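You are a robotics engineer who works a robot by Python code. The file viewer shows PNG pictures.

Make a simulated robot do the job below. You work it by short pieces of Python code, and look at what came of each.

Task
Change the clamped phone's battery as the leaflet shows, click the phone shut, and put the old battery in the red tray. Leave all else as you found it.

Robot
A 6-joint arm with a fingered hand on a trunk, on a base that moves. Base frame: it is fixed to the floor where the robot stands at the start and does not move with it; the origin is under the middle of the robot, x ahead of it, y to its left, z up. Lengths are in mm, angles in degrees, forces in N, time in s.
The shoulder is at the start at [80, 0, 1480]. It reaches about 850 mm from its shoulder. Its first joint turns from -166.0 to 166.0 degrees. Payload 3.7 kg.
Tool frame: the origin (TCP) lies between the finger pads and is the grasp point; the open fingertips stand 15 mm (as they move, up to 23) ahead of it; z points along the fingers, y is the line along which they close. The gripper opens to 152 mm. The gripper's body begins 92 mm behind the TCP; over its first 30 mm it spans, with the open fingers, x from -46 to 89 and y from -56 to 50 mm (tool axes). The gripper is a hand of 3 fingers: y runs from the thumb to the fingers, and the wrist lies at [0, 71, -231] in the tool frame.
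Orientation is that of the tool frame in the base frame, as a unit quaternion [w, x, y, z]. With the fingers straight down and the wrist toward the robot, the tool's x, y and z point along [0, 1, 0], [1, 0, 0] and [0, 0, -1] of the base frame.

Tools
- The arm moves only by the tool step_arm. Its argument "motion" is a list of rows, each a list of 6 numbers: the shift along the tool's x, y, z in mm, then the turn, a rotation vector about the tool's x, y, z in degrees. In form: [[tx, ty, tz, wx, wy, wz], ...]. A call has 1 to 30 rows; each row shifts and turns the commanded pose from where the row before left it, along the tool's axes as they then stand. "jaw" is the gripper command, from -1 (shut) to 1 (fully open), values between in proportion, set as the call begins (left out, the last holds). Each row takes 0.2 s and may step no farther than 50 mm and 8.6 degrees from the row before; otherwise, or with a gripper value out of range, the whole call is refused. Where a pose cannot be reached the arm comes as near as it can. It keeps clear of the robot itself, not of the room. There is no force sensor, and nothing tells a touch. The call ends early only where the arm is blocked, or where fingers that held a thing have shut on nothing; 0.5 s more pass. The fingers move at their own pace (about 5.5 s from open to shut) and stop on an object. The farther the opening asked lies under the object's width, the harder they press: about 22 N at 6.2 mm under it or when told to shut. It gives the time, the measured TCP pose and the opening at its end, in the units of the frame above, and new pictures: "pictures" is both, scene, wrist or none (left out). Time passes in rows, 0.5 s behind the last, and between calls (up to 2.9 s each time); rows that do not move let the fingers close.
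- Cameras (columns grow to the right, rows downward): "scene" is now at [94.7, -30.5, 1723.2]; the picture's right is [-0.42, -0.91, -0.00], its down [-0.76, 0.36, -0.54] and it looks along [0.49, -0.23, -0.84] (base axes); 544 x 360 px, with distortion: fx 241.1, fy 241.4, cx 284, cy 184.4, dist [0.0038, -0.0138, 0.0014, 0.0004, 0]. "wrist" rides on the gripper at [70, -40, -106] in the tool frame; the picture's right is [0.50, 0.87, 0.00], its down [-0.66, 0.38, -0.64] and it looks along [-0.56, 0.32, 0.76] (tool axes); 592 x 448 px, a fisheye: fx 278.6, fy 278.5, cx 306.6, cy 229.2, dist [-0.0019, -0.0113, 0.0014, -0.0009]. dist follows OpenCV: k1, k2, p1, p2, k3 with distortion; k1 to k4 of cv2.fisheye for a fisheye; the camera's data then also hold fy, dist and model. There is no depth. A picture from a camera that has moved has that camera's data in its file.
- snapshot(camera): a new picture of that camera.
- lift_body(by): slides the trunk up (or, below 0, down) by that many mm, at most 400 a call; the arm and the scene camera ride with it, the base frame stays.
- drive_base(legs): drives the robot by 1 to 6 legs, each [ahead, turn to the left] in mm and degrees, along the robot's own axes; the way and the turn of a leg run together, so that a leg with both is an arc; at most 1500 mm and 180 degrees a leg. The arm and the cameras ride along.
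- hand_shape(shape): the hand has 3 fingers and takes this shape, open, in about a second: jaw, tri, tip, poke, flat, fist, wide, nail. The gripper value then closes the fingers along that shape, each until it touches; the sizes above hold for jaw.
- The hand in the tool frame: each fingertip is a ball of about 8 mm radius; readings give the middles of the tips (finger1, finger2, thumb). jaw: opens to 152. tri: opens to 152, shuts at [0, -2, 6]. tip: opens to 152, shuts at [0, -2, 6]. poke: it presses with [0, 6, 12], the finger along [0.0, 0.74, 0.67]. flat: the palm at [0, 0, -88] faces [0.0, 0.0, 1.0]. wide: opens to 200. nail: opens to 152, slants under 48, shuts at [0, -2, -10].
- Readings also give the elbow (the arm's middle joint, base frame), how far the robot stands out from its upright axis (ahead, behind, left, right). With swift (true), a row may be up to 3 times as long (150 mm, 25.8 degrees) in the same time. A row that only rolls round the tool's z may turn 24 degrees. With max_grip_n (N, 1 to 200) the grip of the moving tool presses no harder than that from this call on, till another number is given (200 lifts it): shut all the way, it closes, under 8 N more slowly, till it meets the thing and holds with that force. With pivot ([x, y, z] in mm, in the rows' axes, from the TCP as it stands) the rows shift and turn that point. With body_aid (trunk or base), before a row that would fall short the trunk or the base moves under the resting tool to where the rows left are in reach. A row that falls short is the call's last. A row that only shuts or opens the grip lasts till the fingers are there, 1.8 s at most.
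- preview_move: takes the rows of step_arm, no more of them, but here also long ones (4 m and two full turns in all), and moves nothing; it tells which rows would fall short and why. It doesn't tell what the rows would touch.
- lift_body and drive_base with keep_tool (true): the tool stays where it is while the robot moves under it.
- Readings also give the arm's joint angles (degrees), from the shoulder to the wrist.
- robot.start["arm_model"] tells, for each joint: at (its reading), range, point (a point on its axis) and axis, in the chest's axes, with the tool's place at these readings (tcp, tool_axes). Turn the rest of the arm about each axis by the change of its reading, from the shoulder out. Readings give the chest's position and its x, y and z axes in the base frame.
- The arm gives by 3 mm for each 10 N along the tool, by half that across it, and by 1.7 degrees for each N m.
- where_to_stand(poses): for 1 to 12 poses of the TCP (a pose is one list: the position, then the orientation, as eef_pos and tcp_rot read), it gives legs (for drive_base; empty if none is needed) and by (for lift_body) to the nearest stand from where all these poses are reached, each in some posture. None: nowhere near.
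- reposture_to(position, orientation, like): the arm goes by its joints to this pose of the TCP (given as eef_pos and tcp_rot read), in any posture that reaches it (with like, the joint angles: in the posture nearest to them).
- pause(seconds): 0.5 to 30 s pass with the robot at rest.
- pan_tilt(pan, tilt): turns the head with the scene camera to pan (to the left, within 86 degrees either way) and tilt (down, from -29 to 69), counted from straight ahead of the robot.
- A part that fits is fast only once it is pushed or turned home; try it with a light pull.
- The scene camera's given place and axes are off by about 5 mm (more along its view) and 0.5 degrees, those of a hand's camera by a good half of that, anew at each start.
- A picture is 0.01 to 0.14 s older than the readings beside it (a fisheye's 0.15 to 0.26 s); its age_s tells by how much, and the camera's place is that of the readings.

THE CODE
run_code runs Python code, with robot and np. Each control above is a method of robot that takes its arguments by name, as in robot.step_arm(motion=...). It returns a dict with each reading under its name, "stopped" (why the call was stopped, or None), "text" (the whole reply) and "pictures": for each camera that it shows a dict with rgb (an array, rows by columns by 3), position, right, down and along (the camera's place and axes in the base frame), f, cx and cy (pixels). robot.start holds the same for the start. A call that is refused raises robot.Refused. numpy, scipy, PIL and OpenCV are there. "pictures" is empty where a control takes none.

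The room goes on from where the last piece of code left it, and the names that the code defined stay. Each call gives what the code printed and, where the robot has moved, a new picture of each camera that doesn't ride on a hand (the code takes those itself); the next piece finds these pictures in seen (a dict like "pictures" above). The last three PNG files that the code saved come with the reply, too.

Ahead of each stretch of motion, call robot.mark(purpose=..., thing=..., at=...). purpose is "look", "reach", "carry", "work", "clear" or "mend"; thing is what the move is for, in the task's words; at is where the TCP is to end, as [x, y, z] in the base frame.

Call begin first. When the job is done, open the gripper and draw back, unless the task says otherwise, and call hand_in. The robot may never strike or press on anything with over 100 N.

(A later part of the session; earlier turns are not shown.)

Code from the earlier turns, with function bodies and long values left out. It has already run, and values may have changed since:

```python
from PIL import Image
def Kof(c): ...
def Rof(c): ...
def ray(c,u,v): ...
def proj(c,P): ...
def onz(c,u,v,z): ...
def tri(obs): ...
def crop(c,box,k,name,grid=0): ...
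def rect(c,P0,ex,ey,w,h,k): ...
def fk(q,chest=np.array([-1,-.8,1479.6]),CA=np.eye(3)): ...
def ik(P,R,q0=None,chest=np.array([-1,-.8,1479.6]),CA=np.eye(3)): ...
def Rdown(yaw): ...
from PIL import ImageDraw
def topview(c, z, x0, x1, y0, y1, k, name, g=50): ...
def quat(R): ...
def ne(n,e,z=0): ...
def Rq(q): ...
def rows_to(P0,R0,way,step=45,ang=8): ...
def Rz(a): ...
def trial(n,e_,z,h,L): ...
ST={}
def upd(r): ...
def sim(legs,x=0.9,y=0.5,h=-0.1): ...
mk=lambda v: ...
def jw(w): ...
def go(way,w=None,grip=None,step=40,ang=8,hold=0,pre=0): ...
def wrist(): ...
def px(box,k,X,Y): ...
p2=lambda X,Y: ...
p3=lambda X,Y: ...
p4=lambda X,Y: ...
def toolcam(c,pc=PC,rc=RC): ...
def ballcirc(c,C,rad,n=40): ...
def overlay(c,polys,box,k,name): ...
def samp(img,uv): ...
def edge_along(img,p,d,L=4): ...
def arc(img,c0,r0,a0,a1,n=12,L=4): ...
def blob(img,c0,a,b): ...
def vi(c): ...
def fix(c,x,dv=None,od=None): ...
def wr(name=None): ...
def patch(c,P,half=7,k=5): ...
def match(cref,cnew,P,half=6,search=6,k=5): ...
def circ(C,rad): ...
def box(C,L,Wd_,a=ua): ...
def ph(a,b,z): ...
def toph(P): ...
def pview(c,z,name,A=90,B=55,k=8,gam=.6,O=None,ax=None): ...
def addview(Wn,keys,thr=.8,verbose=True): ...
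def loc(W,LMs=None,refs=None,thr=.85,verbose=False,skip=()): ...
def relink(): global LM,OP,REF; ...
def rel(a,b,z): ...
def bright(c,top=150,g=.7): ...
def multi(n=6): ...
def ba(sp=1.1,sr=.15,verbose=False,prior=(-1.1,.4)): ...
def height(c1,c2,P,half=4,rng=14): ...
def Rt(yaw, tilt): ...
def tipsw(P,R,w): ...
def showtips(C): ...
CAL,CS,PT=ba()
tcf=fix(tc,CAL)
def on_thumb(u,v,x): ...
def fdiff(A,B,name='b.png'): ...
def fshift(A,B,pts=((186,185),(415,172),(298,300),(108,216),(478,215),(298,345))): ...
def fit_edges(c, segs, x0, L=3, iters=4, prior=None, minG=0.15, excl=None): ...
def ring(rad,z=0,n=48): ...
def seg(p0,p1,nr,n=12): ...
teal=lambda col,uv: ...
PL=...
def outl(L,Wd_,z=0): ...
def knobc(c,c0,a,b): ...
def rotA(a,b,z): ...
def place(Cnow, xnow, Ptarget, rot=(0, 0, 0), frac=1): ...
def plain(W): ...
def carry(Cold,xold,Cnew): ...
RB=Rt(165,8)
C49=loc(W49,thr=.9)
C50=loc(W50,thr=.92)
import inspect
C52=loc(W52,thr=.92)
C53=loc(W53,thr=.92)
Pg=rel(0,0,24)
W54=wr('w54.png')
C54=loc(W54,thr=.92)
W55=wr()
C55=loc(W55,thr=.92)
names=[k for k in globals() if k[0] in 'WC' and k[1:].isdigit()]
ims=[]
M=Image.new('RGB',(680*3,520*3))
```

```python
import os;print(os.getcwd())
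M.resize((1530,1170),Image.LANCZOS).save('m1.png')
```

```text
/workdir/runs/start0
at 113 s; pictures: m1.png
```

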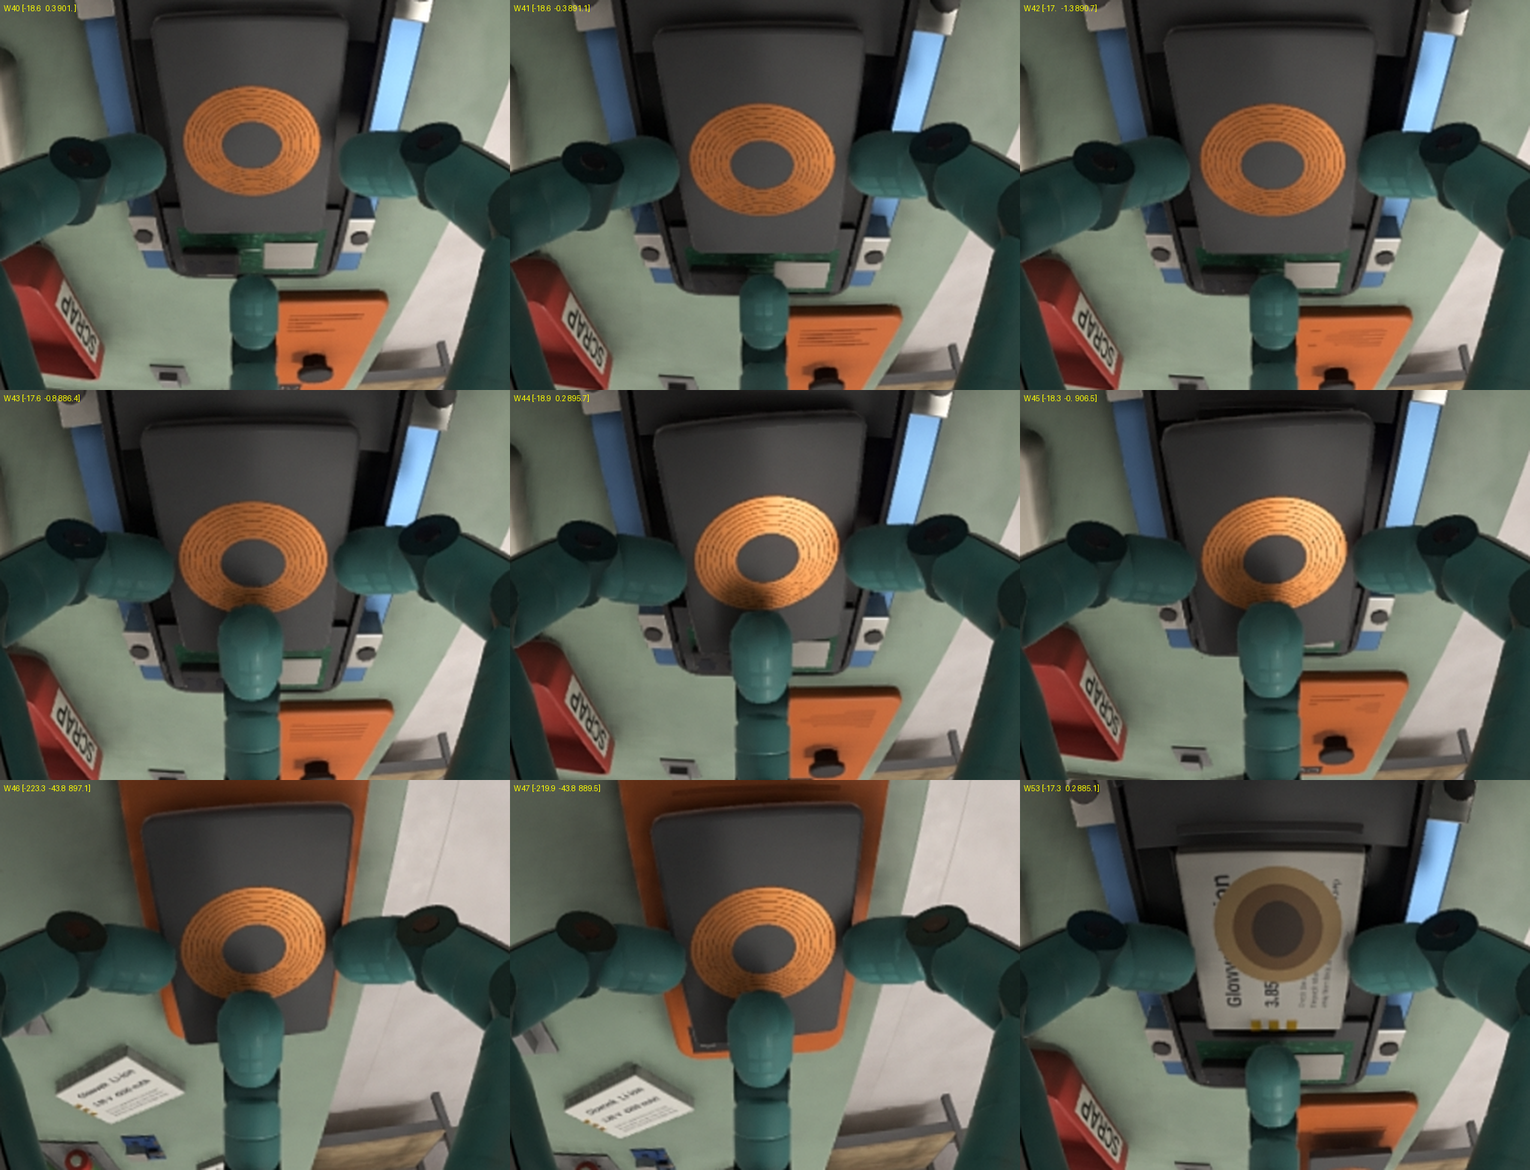

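```python
def big(c,box,k,gam=.55):
    im=Image.fromarray((255*(c['rgb']/255.)**gam).astype(np.uint8)).crop(box);return im.resize((im.width*k,im.height*k),Image.BICUBIC)
Ws=[robot.snapshot(camera='wrist') for i in range(6)]
print(Ws[0]['text'])
Wa=dict(W55);Wa['rgb']=np.mean([w['pictures']['wrist']['rgb'] for w in Ws],0)
def drawball(im,C,t,box,k,rad=8,col='yellow'):
    P=C['P']+C['R']@np.array(t);d=P-C['position'];d/=np.linalg.norm(d);e1=np.cross(d,[0,0,1.]);e1/=np.linalg.norm(e1);e2=np.cross(d,e1)
    uv=proj(C,np.array([P+rad*(np.cos(a)*e1+np.sin(a)*e2) for a in np.linspace(0,2*np.pi,40)]+[P]));D=ImageDraw.Draw(im)
    for u,v in uv: x,y=(u+.5-box[0])*k,(v+.5-box[1])*k;D.ellipse([x-1.5,y-1.5,x+1.5,y+1.5],fill=col)
box=(150,140,450,320)
im=big(C53,box,5)
for t in [[30.4, 16.8, -7.9], [-19.4, 11.8, -10.1], [0.5, -34.2, -7.0]]: drawball(im,C53,t,box,5)
im.save('m2.png')
im=big(C52,box,5)
for t in [[31.4, 18.2, -4.5], [-31.9, 18.6, -4.4], [0.4, -35.0, -4.6]]: drawball(im,C52,t,box,5)
im.save('m3.png')
big(Wa,box,5).save('m4.png')
```

```text
taken
at 113 s; pictures: m2.png, m3.png, m4.png
```

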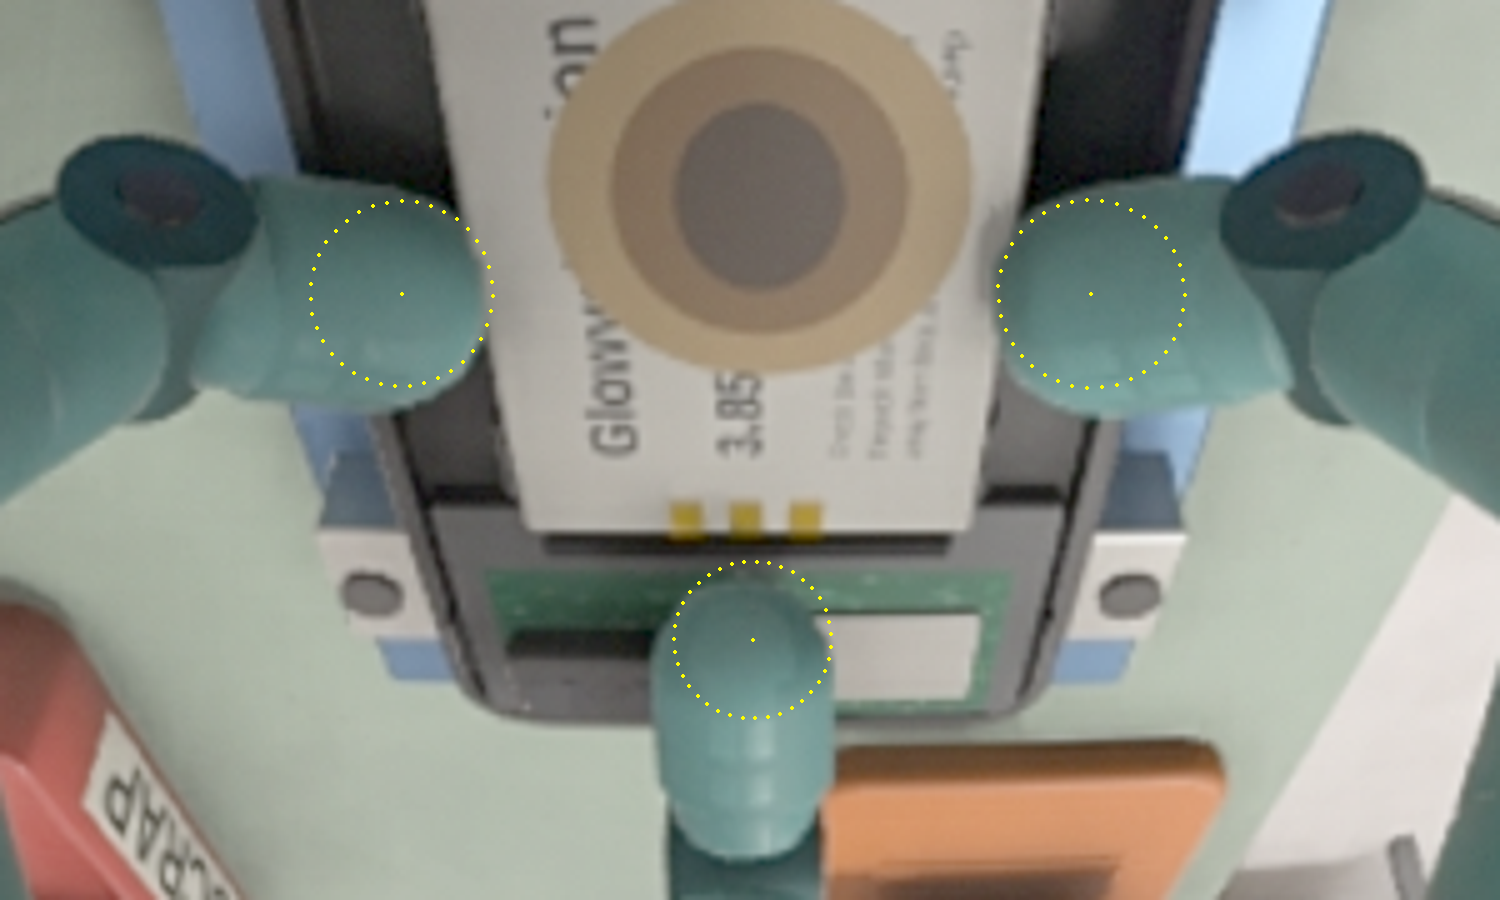

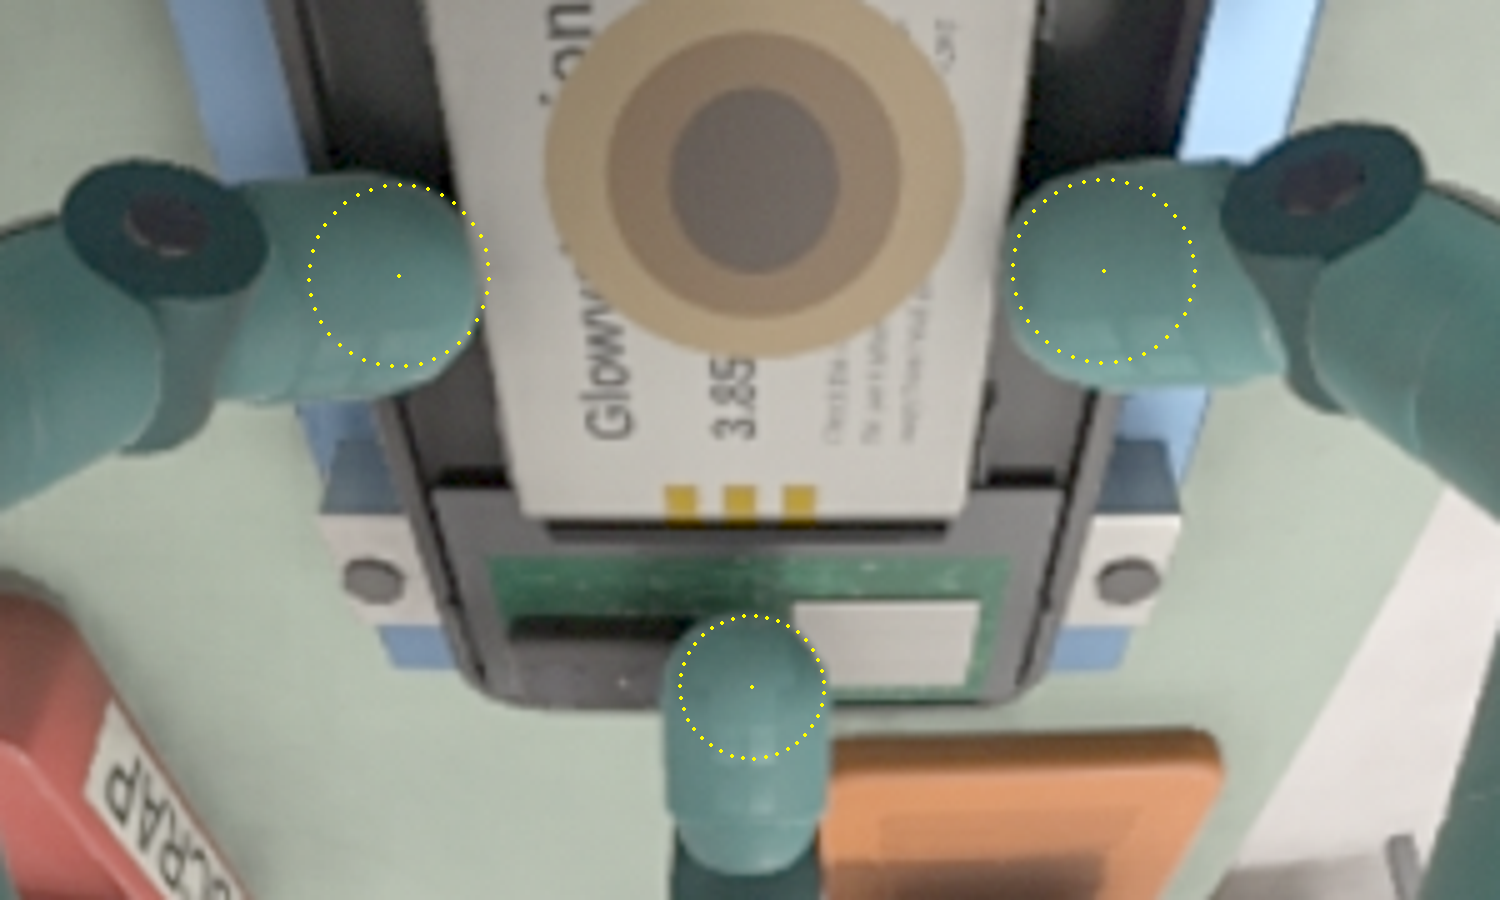

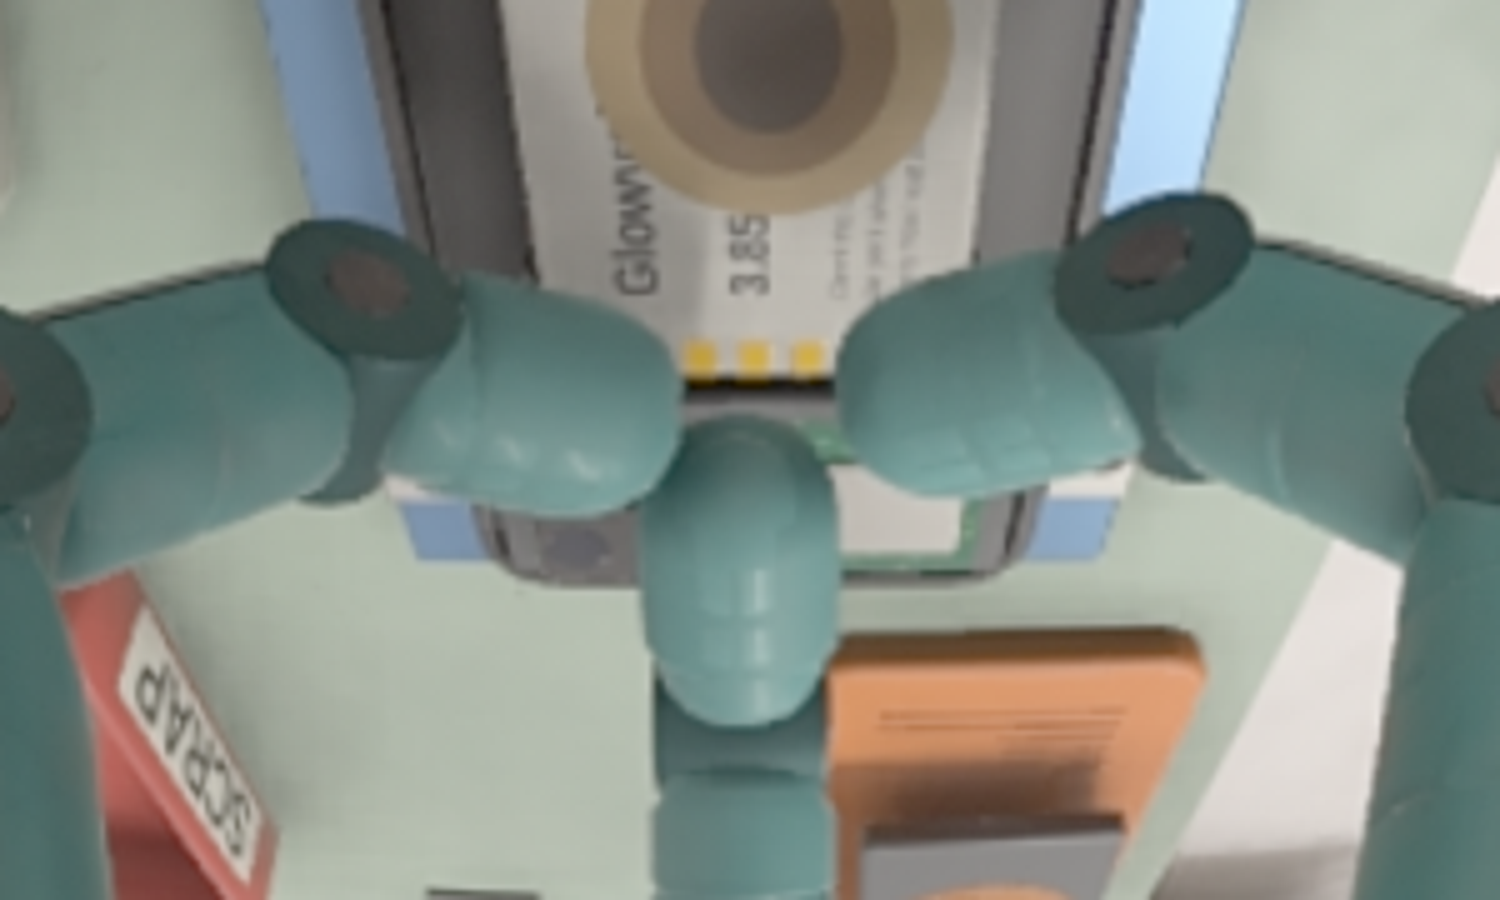

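```python
def jpos(px,fing,off):
    u,v=px[0]/5+150-.5,px[1]/5+140-.5
    o,d=ray(tcf,u,v)
    rad=np.array([np.cos(np.radians(30)),np.sin(np.radians(30)),0]) if fing==0 else np.array([0,-1.,0])
    n=np.array([np.sin(np.radians(30)),-np.cos(np.radians(30)),0]) if fing==0 else np.array([1.,0,0])
    t=(off-o@n)/(d@n);P=o+t*d;return np.array([P@rad,P[2]])
obs=[((1320,195),0,(34.7,-7.9)),((160,197),2,(34.2,-7.0)),((1320,183),0,(36.3,-4.5)),((168,222),2,(35,-4.6)),((1150,253),0,(22.2,-9.7)),((368,282),2,(18.2,-9.4))]
for off in (8,9,10,11):
    print('off',off)
    for px,f,t in obs:
        j=jpos(px,f,off);d=np.array(t)-j;print('  ',f,j,'L %.1f slant %.0f'%(np.linalg.norm(d),np.degrees(np.arctan2(-d[0],d[1]))))
for nm,p in [('G',(-18,13)),('3.85',(-18,1)),('on',(24,12)),('gold',(-32,0)),('spot',(18,-1)),('spot2',(9,-17)),('txt',(-18,-12))]:
    print(nm,height(C52,C49,ph(*p,886),rng=6),height(C52,C50,ph(*p,886),rng=6))
print(toph(C49['position']),toph(C50['position']),toph(C52['position']))
print(PL)
```

```text
L 24.5 slant 49
   0 [ 41.1 -16.4] L 20.0 slant 70
   2 [ 37.4 -17.5] L 20.9 slant 67
off 9
   0 [ 54.7 -19.9] L 23.3 slant 59
   2 [ 54.8 -19.6] L 24.2 slant 59
   0 [ 55.1 -18.5] L 23.5 slant 53
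   2 [ 53.2 -22. ] L 25.2 slant 46
   0 [ 41.1 -17.8] L 20.6 slant 67
   2 [ 37.4 -18.8] L 21.4 slant 64
off 10
   0 [ 54.5 -21.3] L 23.9 slant 56
   2 [ 54.6 -21. ] L 24.7 slant 56
   0 [ 55.  -19.9] L 24.2 slant 50
   2 [ 53.  -23.3] L 25.9 slant 44
   0 [ 41.2 -19.3] L 21.2 slant 63
   2 [ 37.5 -20.2] L 22.1 slant 61
off 11
   0 [ 54.3 -22.7] L 24.6 slant 53
   2 [ 54.3 -22.3] L 25.3 slant 53
   0 [ 54.8 -21.3] L 25.0 slant 48
   2 [ 52.7 -24.6] L 26.7 slant 42
   0 [ 41.2 -20.7] L 22.0 slant 60
   2 [ 37.5 -21.5] L 22.8 slant 58
G (0.83, array([-16.7,  12.8, 887.2])) (0.95, array([-17.2,  12.9, 886.8]))
3.85 (0.89, array([-16.2,   0.9, 887.8])) (0.97, array([-17.,   1., 887.]))
on (0.86, array([ 25.5,  11.6, 888.5])) (0.98, array([ 24.4,  11.9, 886.8]))
gold (0.96, array([-30.5,  -0. , 887.2])) (0.99, array([-31.4,  -0. , 886.5]))
spot (0.97, array([ 19.6,  -1.1, 888.5])) (0.98, array([ 19.2,  -1. , 887.8]))
spot2 (0.98, array([ 10.9, -16.6, 888.5])) (0.52, array([ 13.4, -16.1, 891.8]))
txt (0.87, array([-16.2, -11.8, 887.8])) (0.95, array([-15.6, -11.8, 888.2]))
[  45.5  -10.3 1007.9] [ 80.1  -1.8 989.4] [ 79.   -3.1 978.5]
[(array([[ 21.3,   0. ,   0. ],
       [ 21.1,   2.8,   0. ],
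       [ 20.6,   5.5,   0. ],
       [ 19.7,   8.2,   0. ],
       [ 18.4,  10.6,   0. ],
       [ 16.9,  13. ,   0. ],
       [ 15.1,  15.1,   0. ],
       [ 13. ,  16.9,   0. ],
       [ 10.7,  18.4,   0. ],
       [  8.2,  19.7,   0. ],
       [  5.5,  20.6,   0. ],
       [  2.8,  21.1,   0. ],
       [  0. ,  21.3,   0. ],
       [ -2.8,  21.1,   0. ],
       [ -5.5,  20.6,   0. ],
       [ -8.2,  19.7,   0. ],
       [-10.6,  18.4,   0. ],
       [-13. ,  16.9,   0. ],
       [-15.1,  15.1,   0. ],
       [-16.9,  13. ,   0. ],
       [-18.4,  10.7,   0. ],
       [-19.7,   8.2,   0. ],
       [-20.6,   5.5,   0. ],
       [-21.1,   2.8,   0. ],
       [-21.3,   0. ,   0. ],
       [-21.1,  -2.8,   0. ],
       [-20.6,  -5.5,   0. ],
       [-19.7,  -8.2,   0. ],
       [-18.4, -10.6,   0. ],
       [-16.9, -13. ,   0. ],
       [-15.1, -15.1,   0. ],
       [-13. , -16.9,   0. ],
       [-10.7, -18.4,   0. ],
       [ -8.2, -19.7,   0. ],
       [ -5.5, -20.6,   0. ],
       [ -2.8, -21.1,   0. ],
       [ -0. , -21.3,   0. ],
       [  2.8, -21.1,   0. ],
       [  5.5, -20.6,   0. ],
       [  8.2, -19.7,   0. ],
       [ 10.6, -18.4,   0. ],
       [ 13. , -16.9,   0. ],
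       [ 15.1, -15.1,   0. ],
       [ 16.9, -13. ,   0. ],
       [ 18.4, -10.7,   0. ],
       [ 19.7,  -8.2,   0. ],
       [ 20.6,  -5.5,   0. ],
       [ 21.1,  -2.8,   0. ]]), array([[ 1. ,  0. ,  0. ],
       [ 1. ,  0.1,  0. ],
       [ 1. ,  0.3,  0. ],
       [ 0.9,  0.4,  0. ],
       [ 0.9,  0.5,  0. ],
       [ 0.8,  0.6,  0. ],
       [ 0.7,  0.7,  0. ],
       [ 0.6,  0.8,  0. ],
       [ 0.5,  0.9,  0. ],
       [ 0.4,  0.9,  0. ],
       [ 0.3,  1. ,  0. ],
       [ 0.1,  1. ,  0. ],
       [ 0. ,  1. ,  0. ],
       [-0.1,  1. ,  0. ],
       [-0.3,  1. ,  0. ],
       [-0.4,  0.9,  0. ],
       [-0.5,  0.9,  0. ],
       [-0.6,  0.8,  0. ],
       [-0.7,  0.7,  0. ],
       [-0.8,  0.6,  0. ],
       [-0.9,  0.5,  0. ],
       [-0.9,  0.4,  0. ],
       [-1. ,  0.3,  0. ],
       [-1. ,  0.1,  0. ],
       [-1. ,  0. ,  0. ],
       [-1. , -0.1,  0. ],
       [-1. , -0.3,  0. ],
       [-0.9, -0.4,  0. ],
       [-0.9, -0.5,  0. ],
       [-0.8, -0.6,  0. ],
       [-0.7, -0.7,  0. ],
       [-0.6, -0.8,  0. ],
       [-0.5, -0.9,  0. ],
       [-0.4, -0.9,  0. ],
       [-0.3, -1. ,  0. ],
       [-0.1, -1. ,  0. ],
       [-0. , -1. ,  0. ],
       [ 0.1, -1. ,  0. ],
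       [ 0.3, -1. ,  0. ],
       [ 0.4, -0.9,  0. ],
       [ 0.5, -0.9,  0. ],
       [ 0.6, -0.8,  0. ],
       [ 0.7, -0.7,  0. ],
       [ 0.8, -0.6,  0. ],
       [ 0.9, -0.5,  0. ],
       [ 0.9, -0.4,  0. ],
       [ 1. , -0.3,  0. ],
       [ 1. , -0.1,  0. ]]), [1, 0, -1], -1), (array([[ 9.2,  0. ,  0. ],
       [ 9.1,  1.2,  0. ],
       [ 8.9,  2.4,  0. ],
       [ 8.5,  3.5,  0. ],
       [ 8. ,  4.6,  0. ],
       [ 7.3,  5.6,  0. ],
       [ 6.5,  6.5,  0. ],
       [ 5.6,  7.3,  0. ],
       [ 4.6,  8. ,  0. ],
       [ 3.5,  8.5,  0. ],
       [ 2.4,  8.9,  0. ],
       [ 1.2,  9.1,  0. ],
       [ 0. ,  9.2,  0. ],
       [-1.2,  9.1,  0. ],
       [-2.4,  8.9,  0. ],
       [-3.5,  8.5,  0. ],
       [-4.6,  8. ,  0. ],
       [-5.6,  7.3,  0. ],
       [-6.5,  6.5,  0. ],
       [-7.3,  5.6,  0. ],
       [-8. ,  4.6,  0. ],
       [-8.5,  3.5,  0. ],
       [-8.9,  2.4,  0. ],
       [-9.1,  1.2,  0. ],
       [-9.2,  0. ,  0. ],
       [-9.1, -1.2,  0. ],
       [-8.9, -2.4,  0. ],
       [-8.5, -3.5,  0. ],
       [-8. , -4.6,  0. ],
       [-7.3, -5.6,  0. ],
       [-6.5, -6.5,  0. ],
       [-5.6, -7.3,  0. ],
       [-4.6, -8. ,  0. ],
       [-3.5, -8.5,  0. ],
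       [-2.4, -8.9,  0. ],
       [-1.2, -9.1,  0. ],
       [-0. , -9.2,  0. ],
       [ 1.2, -9.1,  0. ],
       [ 2.4, -8.9,  0. ],
       [ 3.5, -8.5,  0. ],
       [ 4.6, -8. ,  0. ],
       [ 5.6, -7.3,  0. ],
       [ 6.5, -6.5,  0. ],
       [ 7.3, -5.6,  0. ],
       [ 8. , -4.6,  0. ],
       [ 8.5, -3.5,  0. ],
       [ 8.9, -2.4,  0. ],
       [ 9.1, -1.2,  0. ]]), array([[ 1. ,  0. ,  0. ],
       [ 1. ,  0.1,  0. ],
       [ 1. ,  0.3,  0. ],
       [ 0.9,  0.4,  0. ],
       [ 0.9,  0.5,  0. ],
       [ 0.8,  0.6,  0. ],
       [ 0.7,  0.7,  0. ],
       [ 0.6,  0.8,  0. ],
       [ 0.5,  0.9,  0. ],
       [ 0.4,  0.9,  0. ],
       [ 0.3,  1. ,  0. ],
       [ 0.1,  1. ,  0. ],
       [ 0. ,  1. ,  0. ],
       [-0.1,  1. ,  0. ],
       [-0.3,  1. ,  0. ],
       [-0.4,  0.9,  0. ],
       [-0.5,  0.9,  0. ],
       [-0.6,  0.8,  0. ],
       [-0.7,  0.7,  0. ],
       [-0.8,  0.6,  0. ],
       [-0.9,  0.5,  0. ],
       [-0.9,  0.4,  0. ],
       [-1. ,  0.3,  0. ],
       [-1. ,  0.1,  0. ],
       [-1. ,  0. ,  0. ],
       [-1. , -0.1,  0. ],
       [-1. , -0.3,  0. ],
       [-0.9, -0.4,  0. ],
       [-0.9, -0.5,  0. ],
       [-0.8, -0.6,  0. ],
       [-0.7, -0.7,  0. ],
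       [-0.6, -0.8,  0. ],
       [-0.5, -0.9,  0. ],
       [-0.4, -0.9,  0. ],
       [-0.3, -1. ,  0. ],
       [-0.1, -1. ,  0. ],
       [-0. , -1. ,  0. ],
       [ 0.1, -1. ,  0. ],
       [ 0.3, -1. ,  0. ],
       [ 0.4, -0.9,  0. ],
       [ 0.5, -0.9,  0. ],
       [ 0.6, -0.8,  0. ],
       [ 0.7, -0.7,  0. ],
       [ 0.8, -0.6,  0. ],
       [ 0.9, -0.5,  0. ],
       [ 0.9, -0.4,  0. ],
       [ 1. , -0.3,  0. ],
       [ 1. , -0.1,  0. ]]), [1, 0, -1], 1), (array([[12. , 25.2,  0. ],
       [14.2, 25.2,  0. ],
       [16.4, 25.2,  0. ],
       [18.5, 25.2,  0. ],
       [20.7, 25.2,  0. ],
       [22.9, 25.2,  0. ],
       [25.1, 25.2,  0. ],
       [27.3, 25.2,  0. ],
       [29.5, 25.2,  0. ],
       [31.6, 25.2,  0. ],
       [33.8, 25.2,  0. ],
       [36. , 25.2,  0. ]]), array([[0., 1., 0.],
       [0., 1., 0.],
       [0., 1., 0.],
       [0., 1., 0.],
       [0., 1., 0.],
       [0., 1., 0.],
       [0., 1., 0.],
       [0., 1., 0.],
       [0., 1., 0.],
       [0., 1., 0.],
       [0., 1., 0.],
       [0., 1., 0.]]), [0.33, 0.33, 0.33], -1), (array([[ 14. , -25.2,   0. ],
       [ 15.8, -25.2,   0. ],
       [ 17.6, -25.2,   0. ],
       [ 19.5, -25.2,   0. ],
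       [ 21.3, -25.2,   0. ],
       [ 23.1, -25.2,   0. ],
       [ 24.9, -25.2,   0. ],
       [ 26.7, -25.2,   0. ],
       [ 28.5, -25.2,   0. ],
       [ 30.4, -25.2,   0. ],
       [ 32.2, -25.2,   0. ],
       [ 34. , -25.2,   0. ]]), array([[ 0., -1.,  0.],
       [ 0., -1.,  0.],
       [ 0., -1.,  0.],
       [ 0., -1.,  0.],
       [ 0., -1.,  0.],
       [ 0., -1.,  0.],
       [ 0., -1.,  0.],
       [ 0., -1.,  0.],
       [ 0., -1.,  0.],
       [ 0., -1.,  0.],
       [ 0., -1.,  0.],
       [ 0., -1.,  0.]]), [0.33, 0.33, 0.33], -1)]
at 113 s; pictures: none, as the robot has not moved
```

```python
Pg=ph(-17,-0.9,883)
robot.mark(purpose='mend',thing='the old battery',at=[float(v) for v in Pg])
go([(Pg+[0,0,10],RB,4),(Pg,RB,4)],w=57,grip=200,pre=1,hold=1)
W56=wr('w56.png');C56=loc(W56,thr=.92);showtips(C56);T56=ST['r']['fingertips']
```

```text
t 116.2 P [ 617.  -182.2  889.2] yaw 165.1 tilt [-2.2  7.6] w 56.5 q [24.0, -8.8, 0.0, 123.5, -22.4, -85.5, -132.8] chest [319.6, -393.7, 1386.7] stop None
   err [0.4 2.  6.2] [-0.1  0.2 -0.1] tips [[31.0, 17.6, -4.7], [-31.2, 18.3, -4.6], [0.2, -34.5, -5.4]]
    ["joints allow a turn about the tool's z of: [40.0, -30.0]"]
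   cam-derived TCP [ 617.6 -182.4  887.4] yaw 165.22 tilt [-2.2  7.6]
   loc n 6 dv [-0.27 -0.19 -0.85 -0.07  0.06 -0.11] res 0.37 TCP(ph) [-18.26   0.21 886.43] yaw 165.11 tilt(a,b) [-7.87 -0.25] true-cmd [-1.26  1.11  3.43]
   tips(ph) [array([  0.2, -30.6, 888.7]), array([-53.5,   0.1, 896. ]), array([ -0.2,  30. , 889.2])]
at 116 s; pictures: scene, w56.png
```

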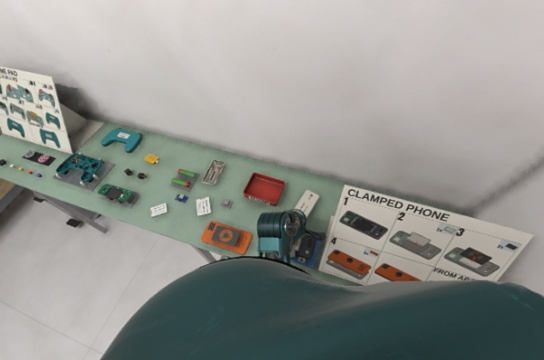

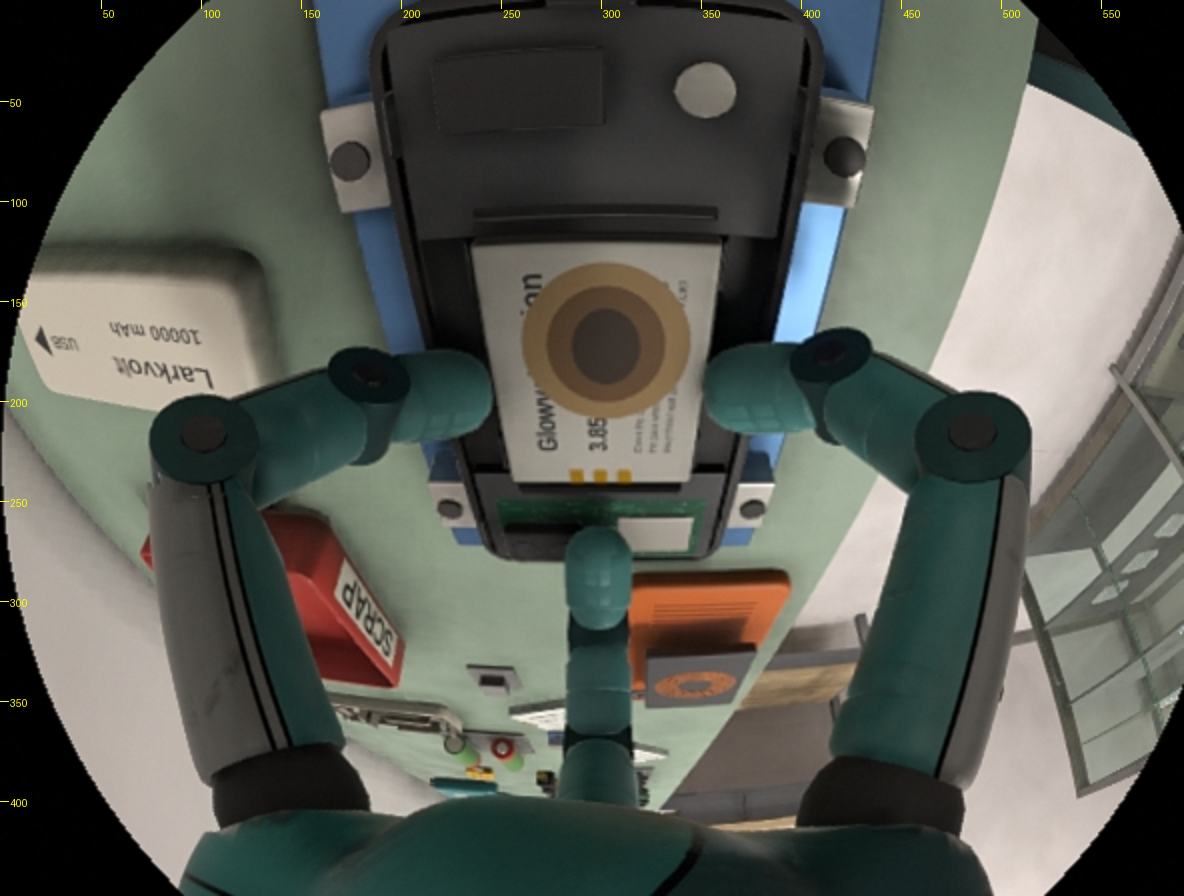

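```python
go([],w=45,grip=12,hold=3)
W57=wr();C57=loc(W57,thr=.92);showtips(C57);T57=ST['r']['fingertips']
im=big(C57,box,5)
for t in T57: drawball(im,C57,t,box,5)
im.save('m2.png')
```

```text
t 117.7 P [ 616.6 -182.2  884.3] yaw 165.1 tilt [-2.4  7.7] w 46.0 q [24.2, -8.9, 0.0, 123.1, -22.1, -85.2, -132.8] chest [319.2, -393.5, 1385.6] stop None
   err [-0.   2.   1.3] [-0.   0.4 -0.1] tips [[29.1, 17.3, -7.7], [-19.2, 10.2, -12.9], [-0.7, -34.6, -7.9]]
    ["joints allow a turn about the tool's z of: [40.0, -30.0]"]
   cam-derived TCP [ 616.1 -182.3  884.4] yaw 165.30 tilt [-2.5  7.7]
   loc n 6 dv [ 0.86 -0.4  -1.07 -0.04  0.1  -0.15] res 0.84 TCP(ph) [-18.28  -0.17 883.3 ] yaw 165.14 tilt(a,b) [-8.05 -0.57] true-cmd [-1.28  0.73  0.3 ]
   tips(ph) [array([ -0.9, -29.7, 888.9]), array([-38. ,   0.8, 899.1]), array([ -0.6,  30.2, 888.5])]
at 118 s; pictures: scene, m2.png
```

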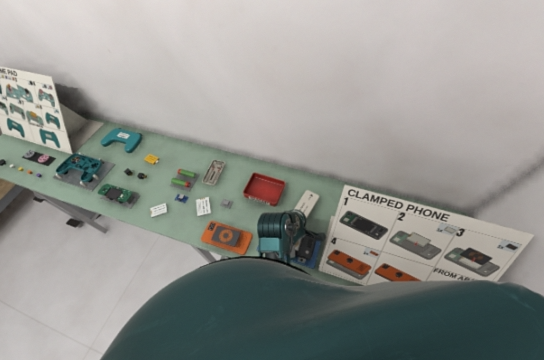

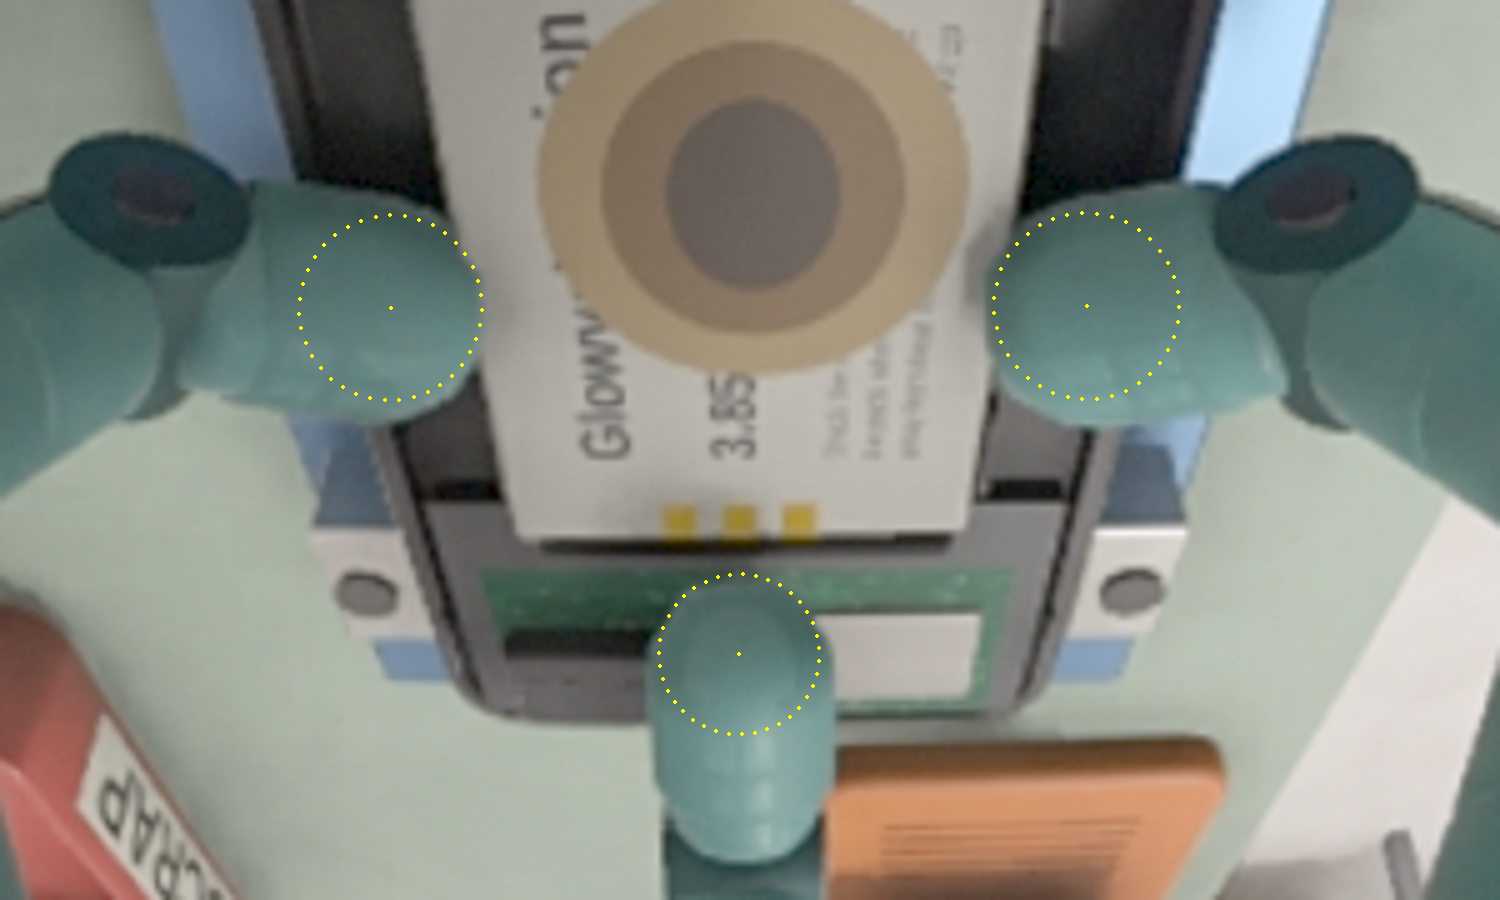

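```python
Pg=rel(0,0,16)
robot.mark(purpose='work',thing='the old battery',at=[float(v) for v in Pg])
go([(Pg,RB,4)],hold=1)
W58=wr('w58.png');C58=loc(W58,thr=.92);showtips(C58);T58=ST['r']['fingertips']
```

```text
t 119.2 P [ 616.8 -181.8  900. ] yaw 165.1 tilt [-2.4  7.7] w 46.4 q [24.2, -8.0, 0.0, 126.0, -22.0, -88.6, -134.2] chest [319.3, -393.4, 1385.6] stop None
   err [0.2 2.4 1. ] [-0.   0.4 -0.1] tips [[28.2, 17.5, -8.6], [-22.2, 13.0, -12.1], [-0.7, -34.6, -7.9]]
    ["joints allow a turn about the tool's z of: [40.0, -30.0]"]
   cam-derived TCP [ 616.5 -184.   899.7] yaw 165.37 tilt [-2.5  7.6]
   loc n 6 dv [ 0.18  1.11 -0.07 -0.05  0.07 -0.13] res 0.68 TCP(ph) [-18.15  -0.48 899.61] yaw 165.23 tilt(a,b) [-7.93 -0.56] true-cmd [-1.15  0.42  0.61]
   tips(ph) [array([ -1.4, -29.7, 906.2]), array([-42. ,  -0.5, 915.2]), array([ -0.5,  29.9, 904.8])]
at 119 s; pictures: scene, w58.png
```

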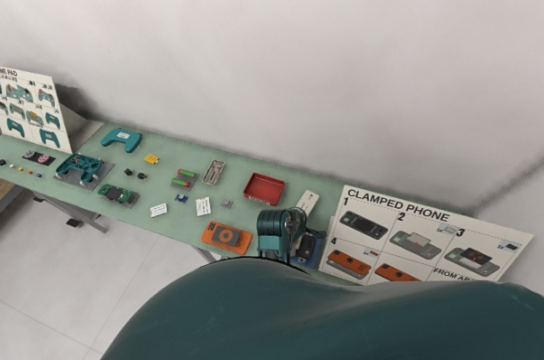

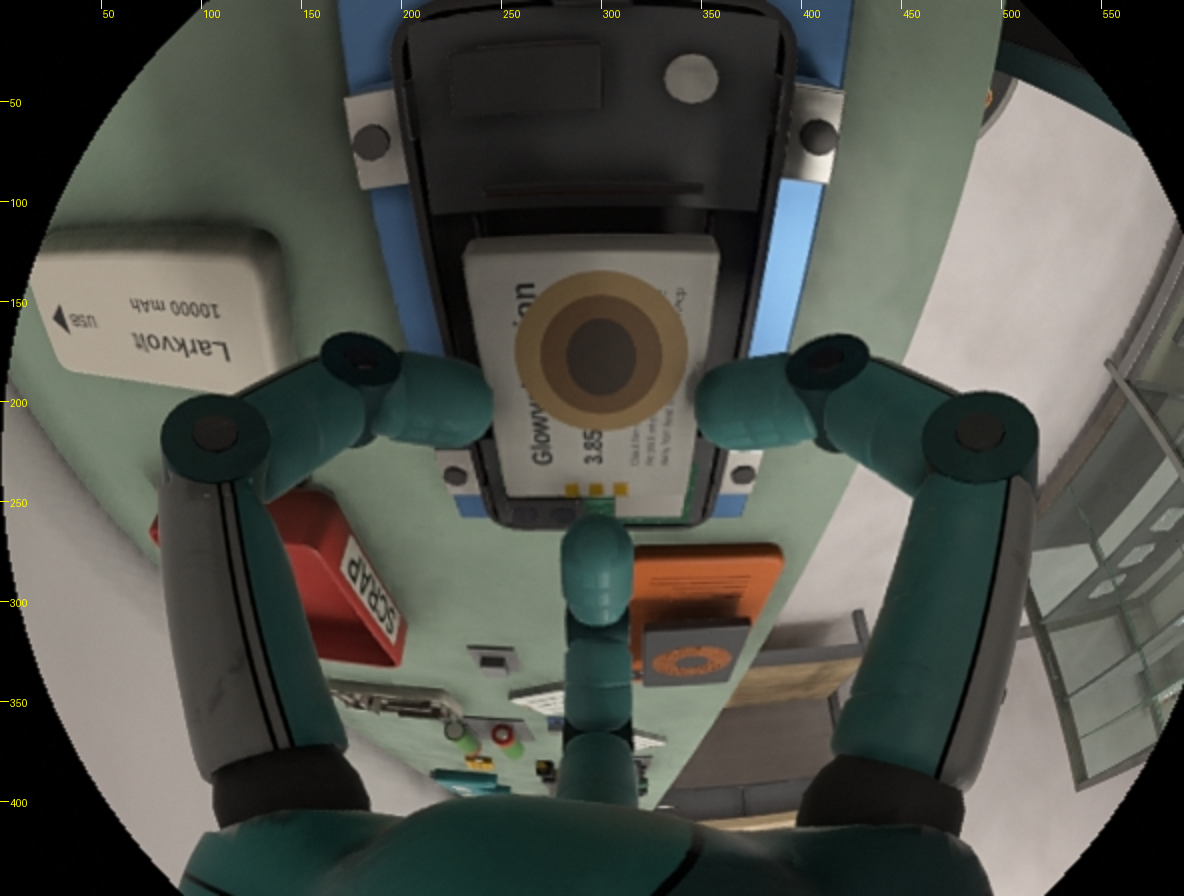

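```python
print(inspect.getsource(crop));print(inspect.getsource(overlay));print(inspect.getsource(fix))
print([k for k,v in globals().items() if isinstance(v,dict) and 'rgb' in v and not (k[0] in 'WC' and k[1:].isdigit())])
def redmask(c):
    a=c['rgb'].astype(float);return (a[...,0]>1.9*a[...,1])&(a[...,0]>1.9*a[...,2])&(a[...,0]>45)&(a[...,1]<1.35*a[...,2])
sc=[(int(redmask(globals()['W%d'%i]).sum()),i) for i in range(59)]
print(sorted(sc)[::-1][:16])
S58=seen['scene']
crop(S58,(225,155,315,225),12,'m1.png',10)
```

```text
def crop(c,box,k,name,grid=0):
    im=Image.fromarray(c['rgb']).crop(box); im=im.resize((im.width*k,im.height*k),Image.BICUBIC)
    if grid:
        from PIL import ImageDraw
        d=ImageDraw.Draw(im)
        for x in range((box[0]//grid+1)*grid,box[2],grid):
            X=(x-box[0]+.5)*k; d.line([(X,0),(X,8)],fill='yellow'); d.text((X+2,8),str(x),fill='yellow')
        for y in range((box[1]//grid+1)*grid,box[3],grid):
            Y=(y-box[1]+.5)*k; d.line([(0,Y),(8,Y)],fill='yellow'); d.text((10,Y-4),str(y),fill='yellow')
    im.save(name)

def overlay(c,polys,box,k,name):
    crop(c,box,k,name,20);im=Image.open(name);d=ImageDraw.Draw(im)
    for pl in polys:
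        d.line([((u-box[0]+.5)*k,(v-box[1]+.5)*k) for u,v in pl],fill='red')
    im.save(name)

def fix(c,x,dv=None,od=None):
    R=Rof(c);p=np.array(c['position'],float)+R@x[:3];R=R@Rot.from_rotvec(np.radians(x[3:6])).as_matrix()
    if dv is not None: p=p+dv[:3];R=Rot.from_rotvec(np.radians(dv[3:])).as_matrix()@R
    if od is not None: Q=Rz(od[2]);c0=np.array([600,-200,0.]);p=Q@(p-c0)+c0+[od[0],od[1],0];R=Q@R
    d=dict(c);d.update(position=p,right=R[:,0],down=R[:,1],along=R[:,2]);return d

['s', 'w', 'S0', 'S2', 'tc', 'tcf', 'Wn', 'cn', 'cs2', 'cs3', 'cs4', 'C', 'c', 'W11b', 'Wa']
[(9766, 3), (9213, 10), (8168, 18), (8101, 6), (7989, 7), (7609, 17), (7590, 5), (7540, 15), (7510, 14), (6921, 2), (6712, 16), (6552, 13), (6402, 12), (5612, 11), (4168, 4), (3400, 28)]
at 119 s; pictures: m1.png
```

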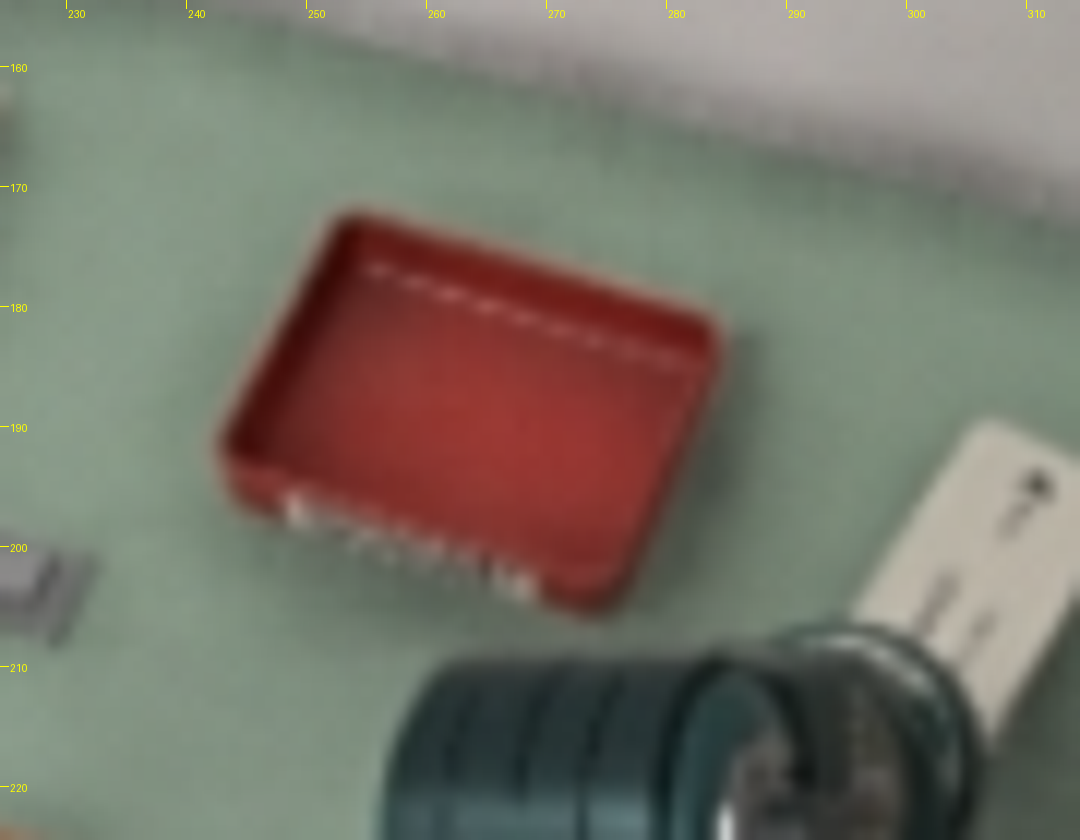

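```python
for z in (880,885,890,895):
    print(z,[toph(onz(S58,u,v,z))[:2] for u,v in [(252.6,171),(285.8,180.8),(276,204.8),(241.7,192.4)]])
ims=[]
for i in (3,4,28,58):
    c=globals()['W%d'%i];im=Image.fromarray(c['rgb']).resize((888,672),Image.LANCZOS);ImageDraw.Draw(im).text((5,5),str(i)+' '+str(np.round(toph(c['P']),1)),fill='yellow');ims.append(im)
M=Image.new('RGB',(888*2,672*2))
for i,im in enumerate(ims): M.paste(im,((i%2)*888,(i//2)*672))
M.save('m1.png')
```

```text
880 [array([-212.8,  227. ]), array([-78.2, 222.6]), array([-80.8, 116.3]), array([-215.1,  126.5])]
885 [array([-210.9,  223.8]), array([-77.3, 219.5]), array([-79.9, 113.8]), array([-213.2,  124. ])]
890 [array([-209. ,  220.6]), array([-76.3, 216.3]), array([-78.9, 111.4]), array([-211.4,  121.4])]
895 [array([-207.2,  217.4]), array([-75.3, 213.1]), array([-77.9, 108.9]), array([-209.5,  118.9])]
Traceback (most recent call last):
  File "code79", line 5, in <module>
    c=globals()['W%d'%i];im=Image.fromarray(c['rgb']).resize((888,672),Image.LANCZOS);ImageDraw.Draw(im).text((5,5),str(i)+' '+str(np.round(toph(c['P']),1)),fill='yellow');ims.append(im)
                                                                                                                                                 ~^^^^^
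KeyError: 'P'
at 119 s; pictures: none, as the robot has not moved
```

```python
def trayov(c,z,k=1.5):
    im=Image.fromarray(c['rgb']).resize((int(592*k),int(448*k)),Image.LANCZOS);D=ImageDraw.Draw(im)
    Pc=[onz(S58,u,v,z) for u,v in [(252.6,171),(285.8,180.8),(276,204.8),(241.7,192.4)]]
    pts=np.concatenate([np.linspace(Pc[i],Pc[(i+1)%4],15) for i in range(4)])
    for u,v in proj(fix(c,CAL),pts): x,y=(u+.5)*k,(v+.5)*k;D.ellipse([x-1,y-1,x+1,y+1],fill='yellow')
    return im
M=Image.new('RGB',(888*2,672*2))
for j,i in enumerate((3,4,28,58)): M.paste(trayov(globals()['W%d'%i],888),((j%2)*888,(j//2)*672))
M.save('m1.png')
```

```text
at 119 s; pictures: m1.png
```

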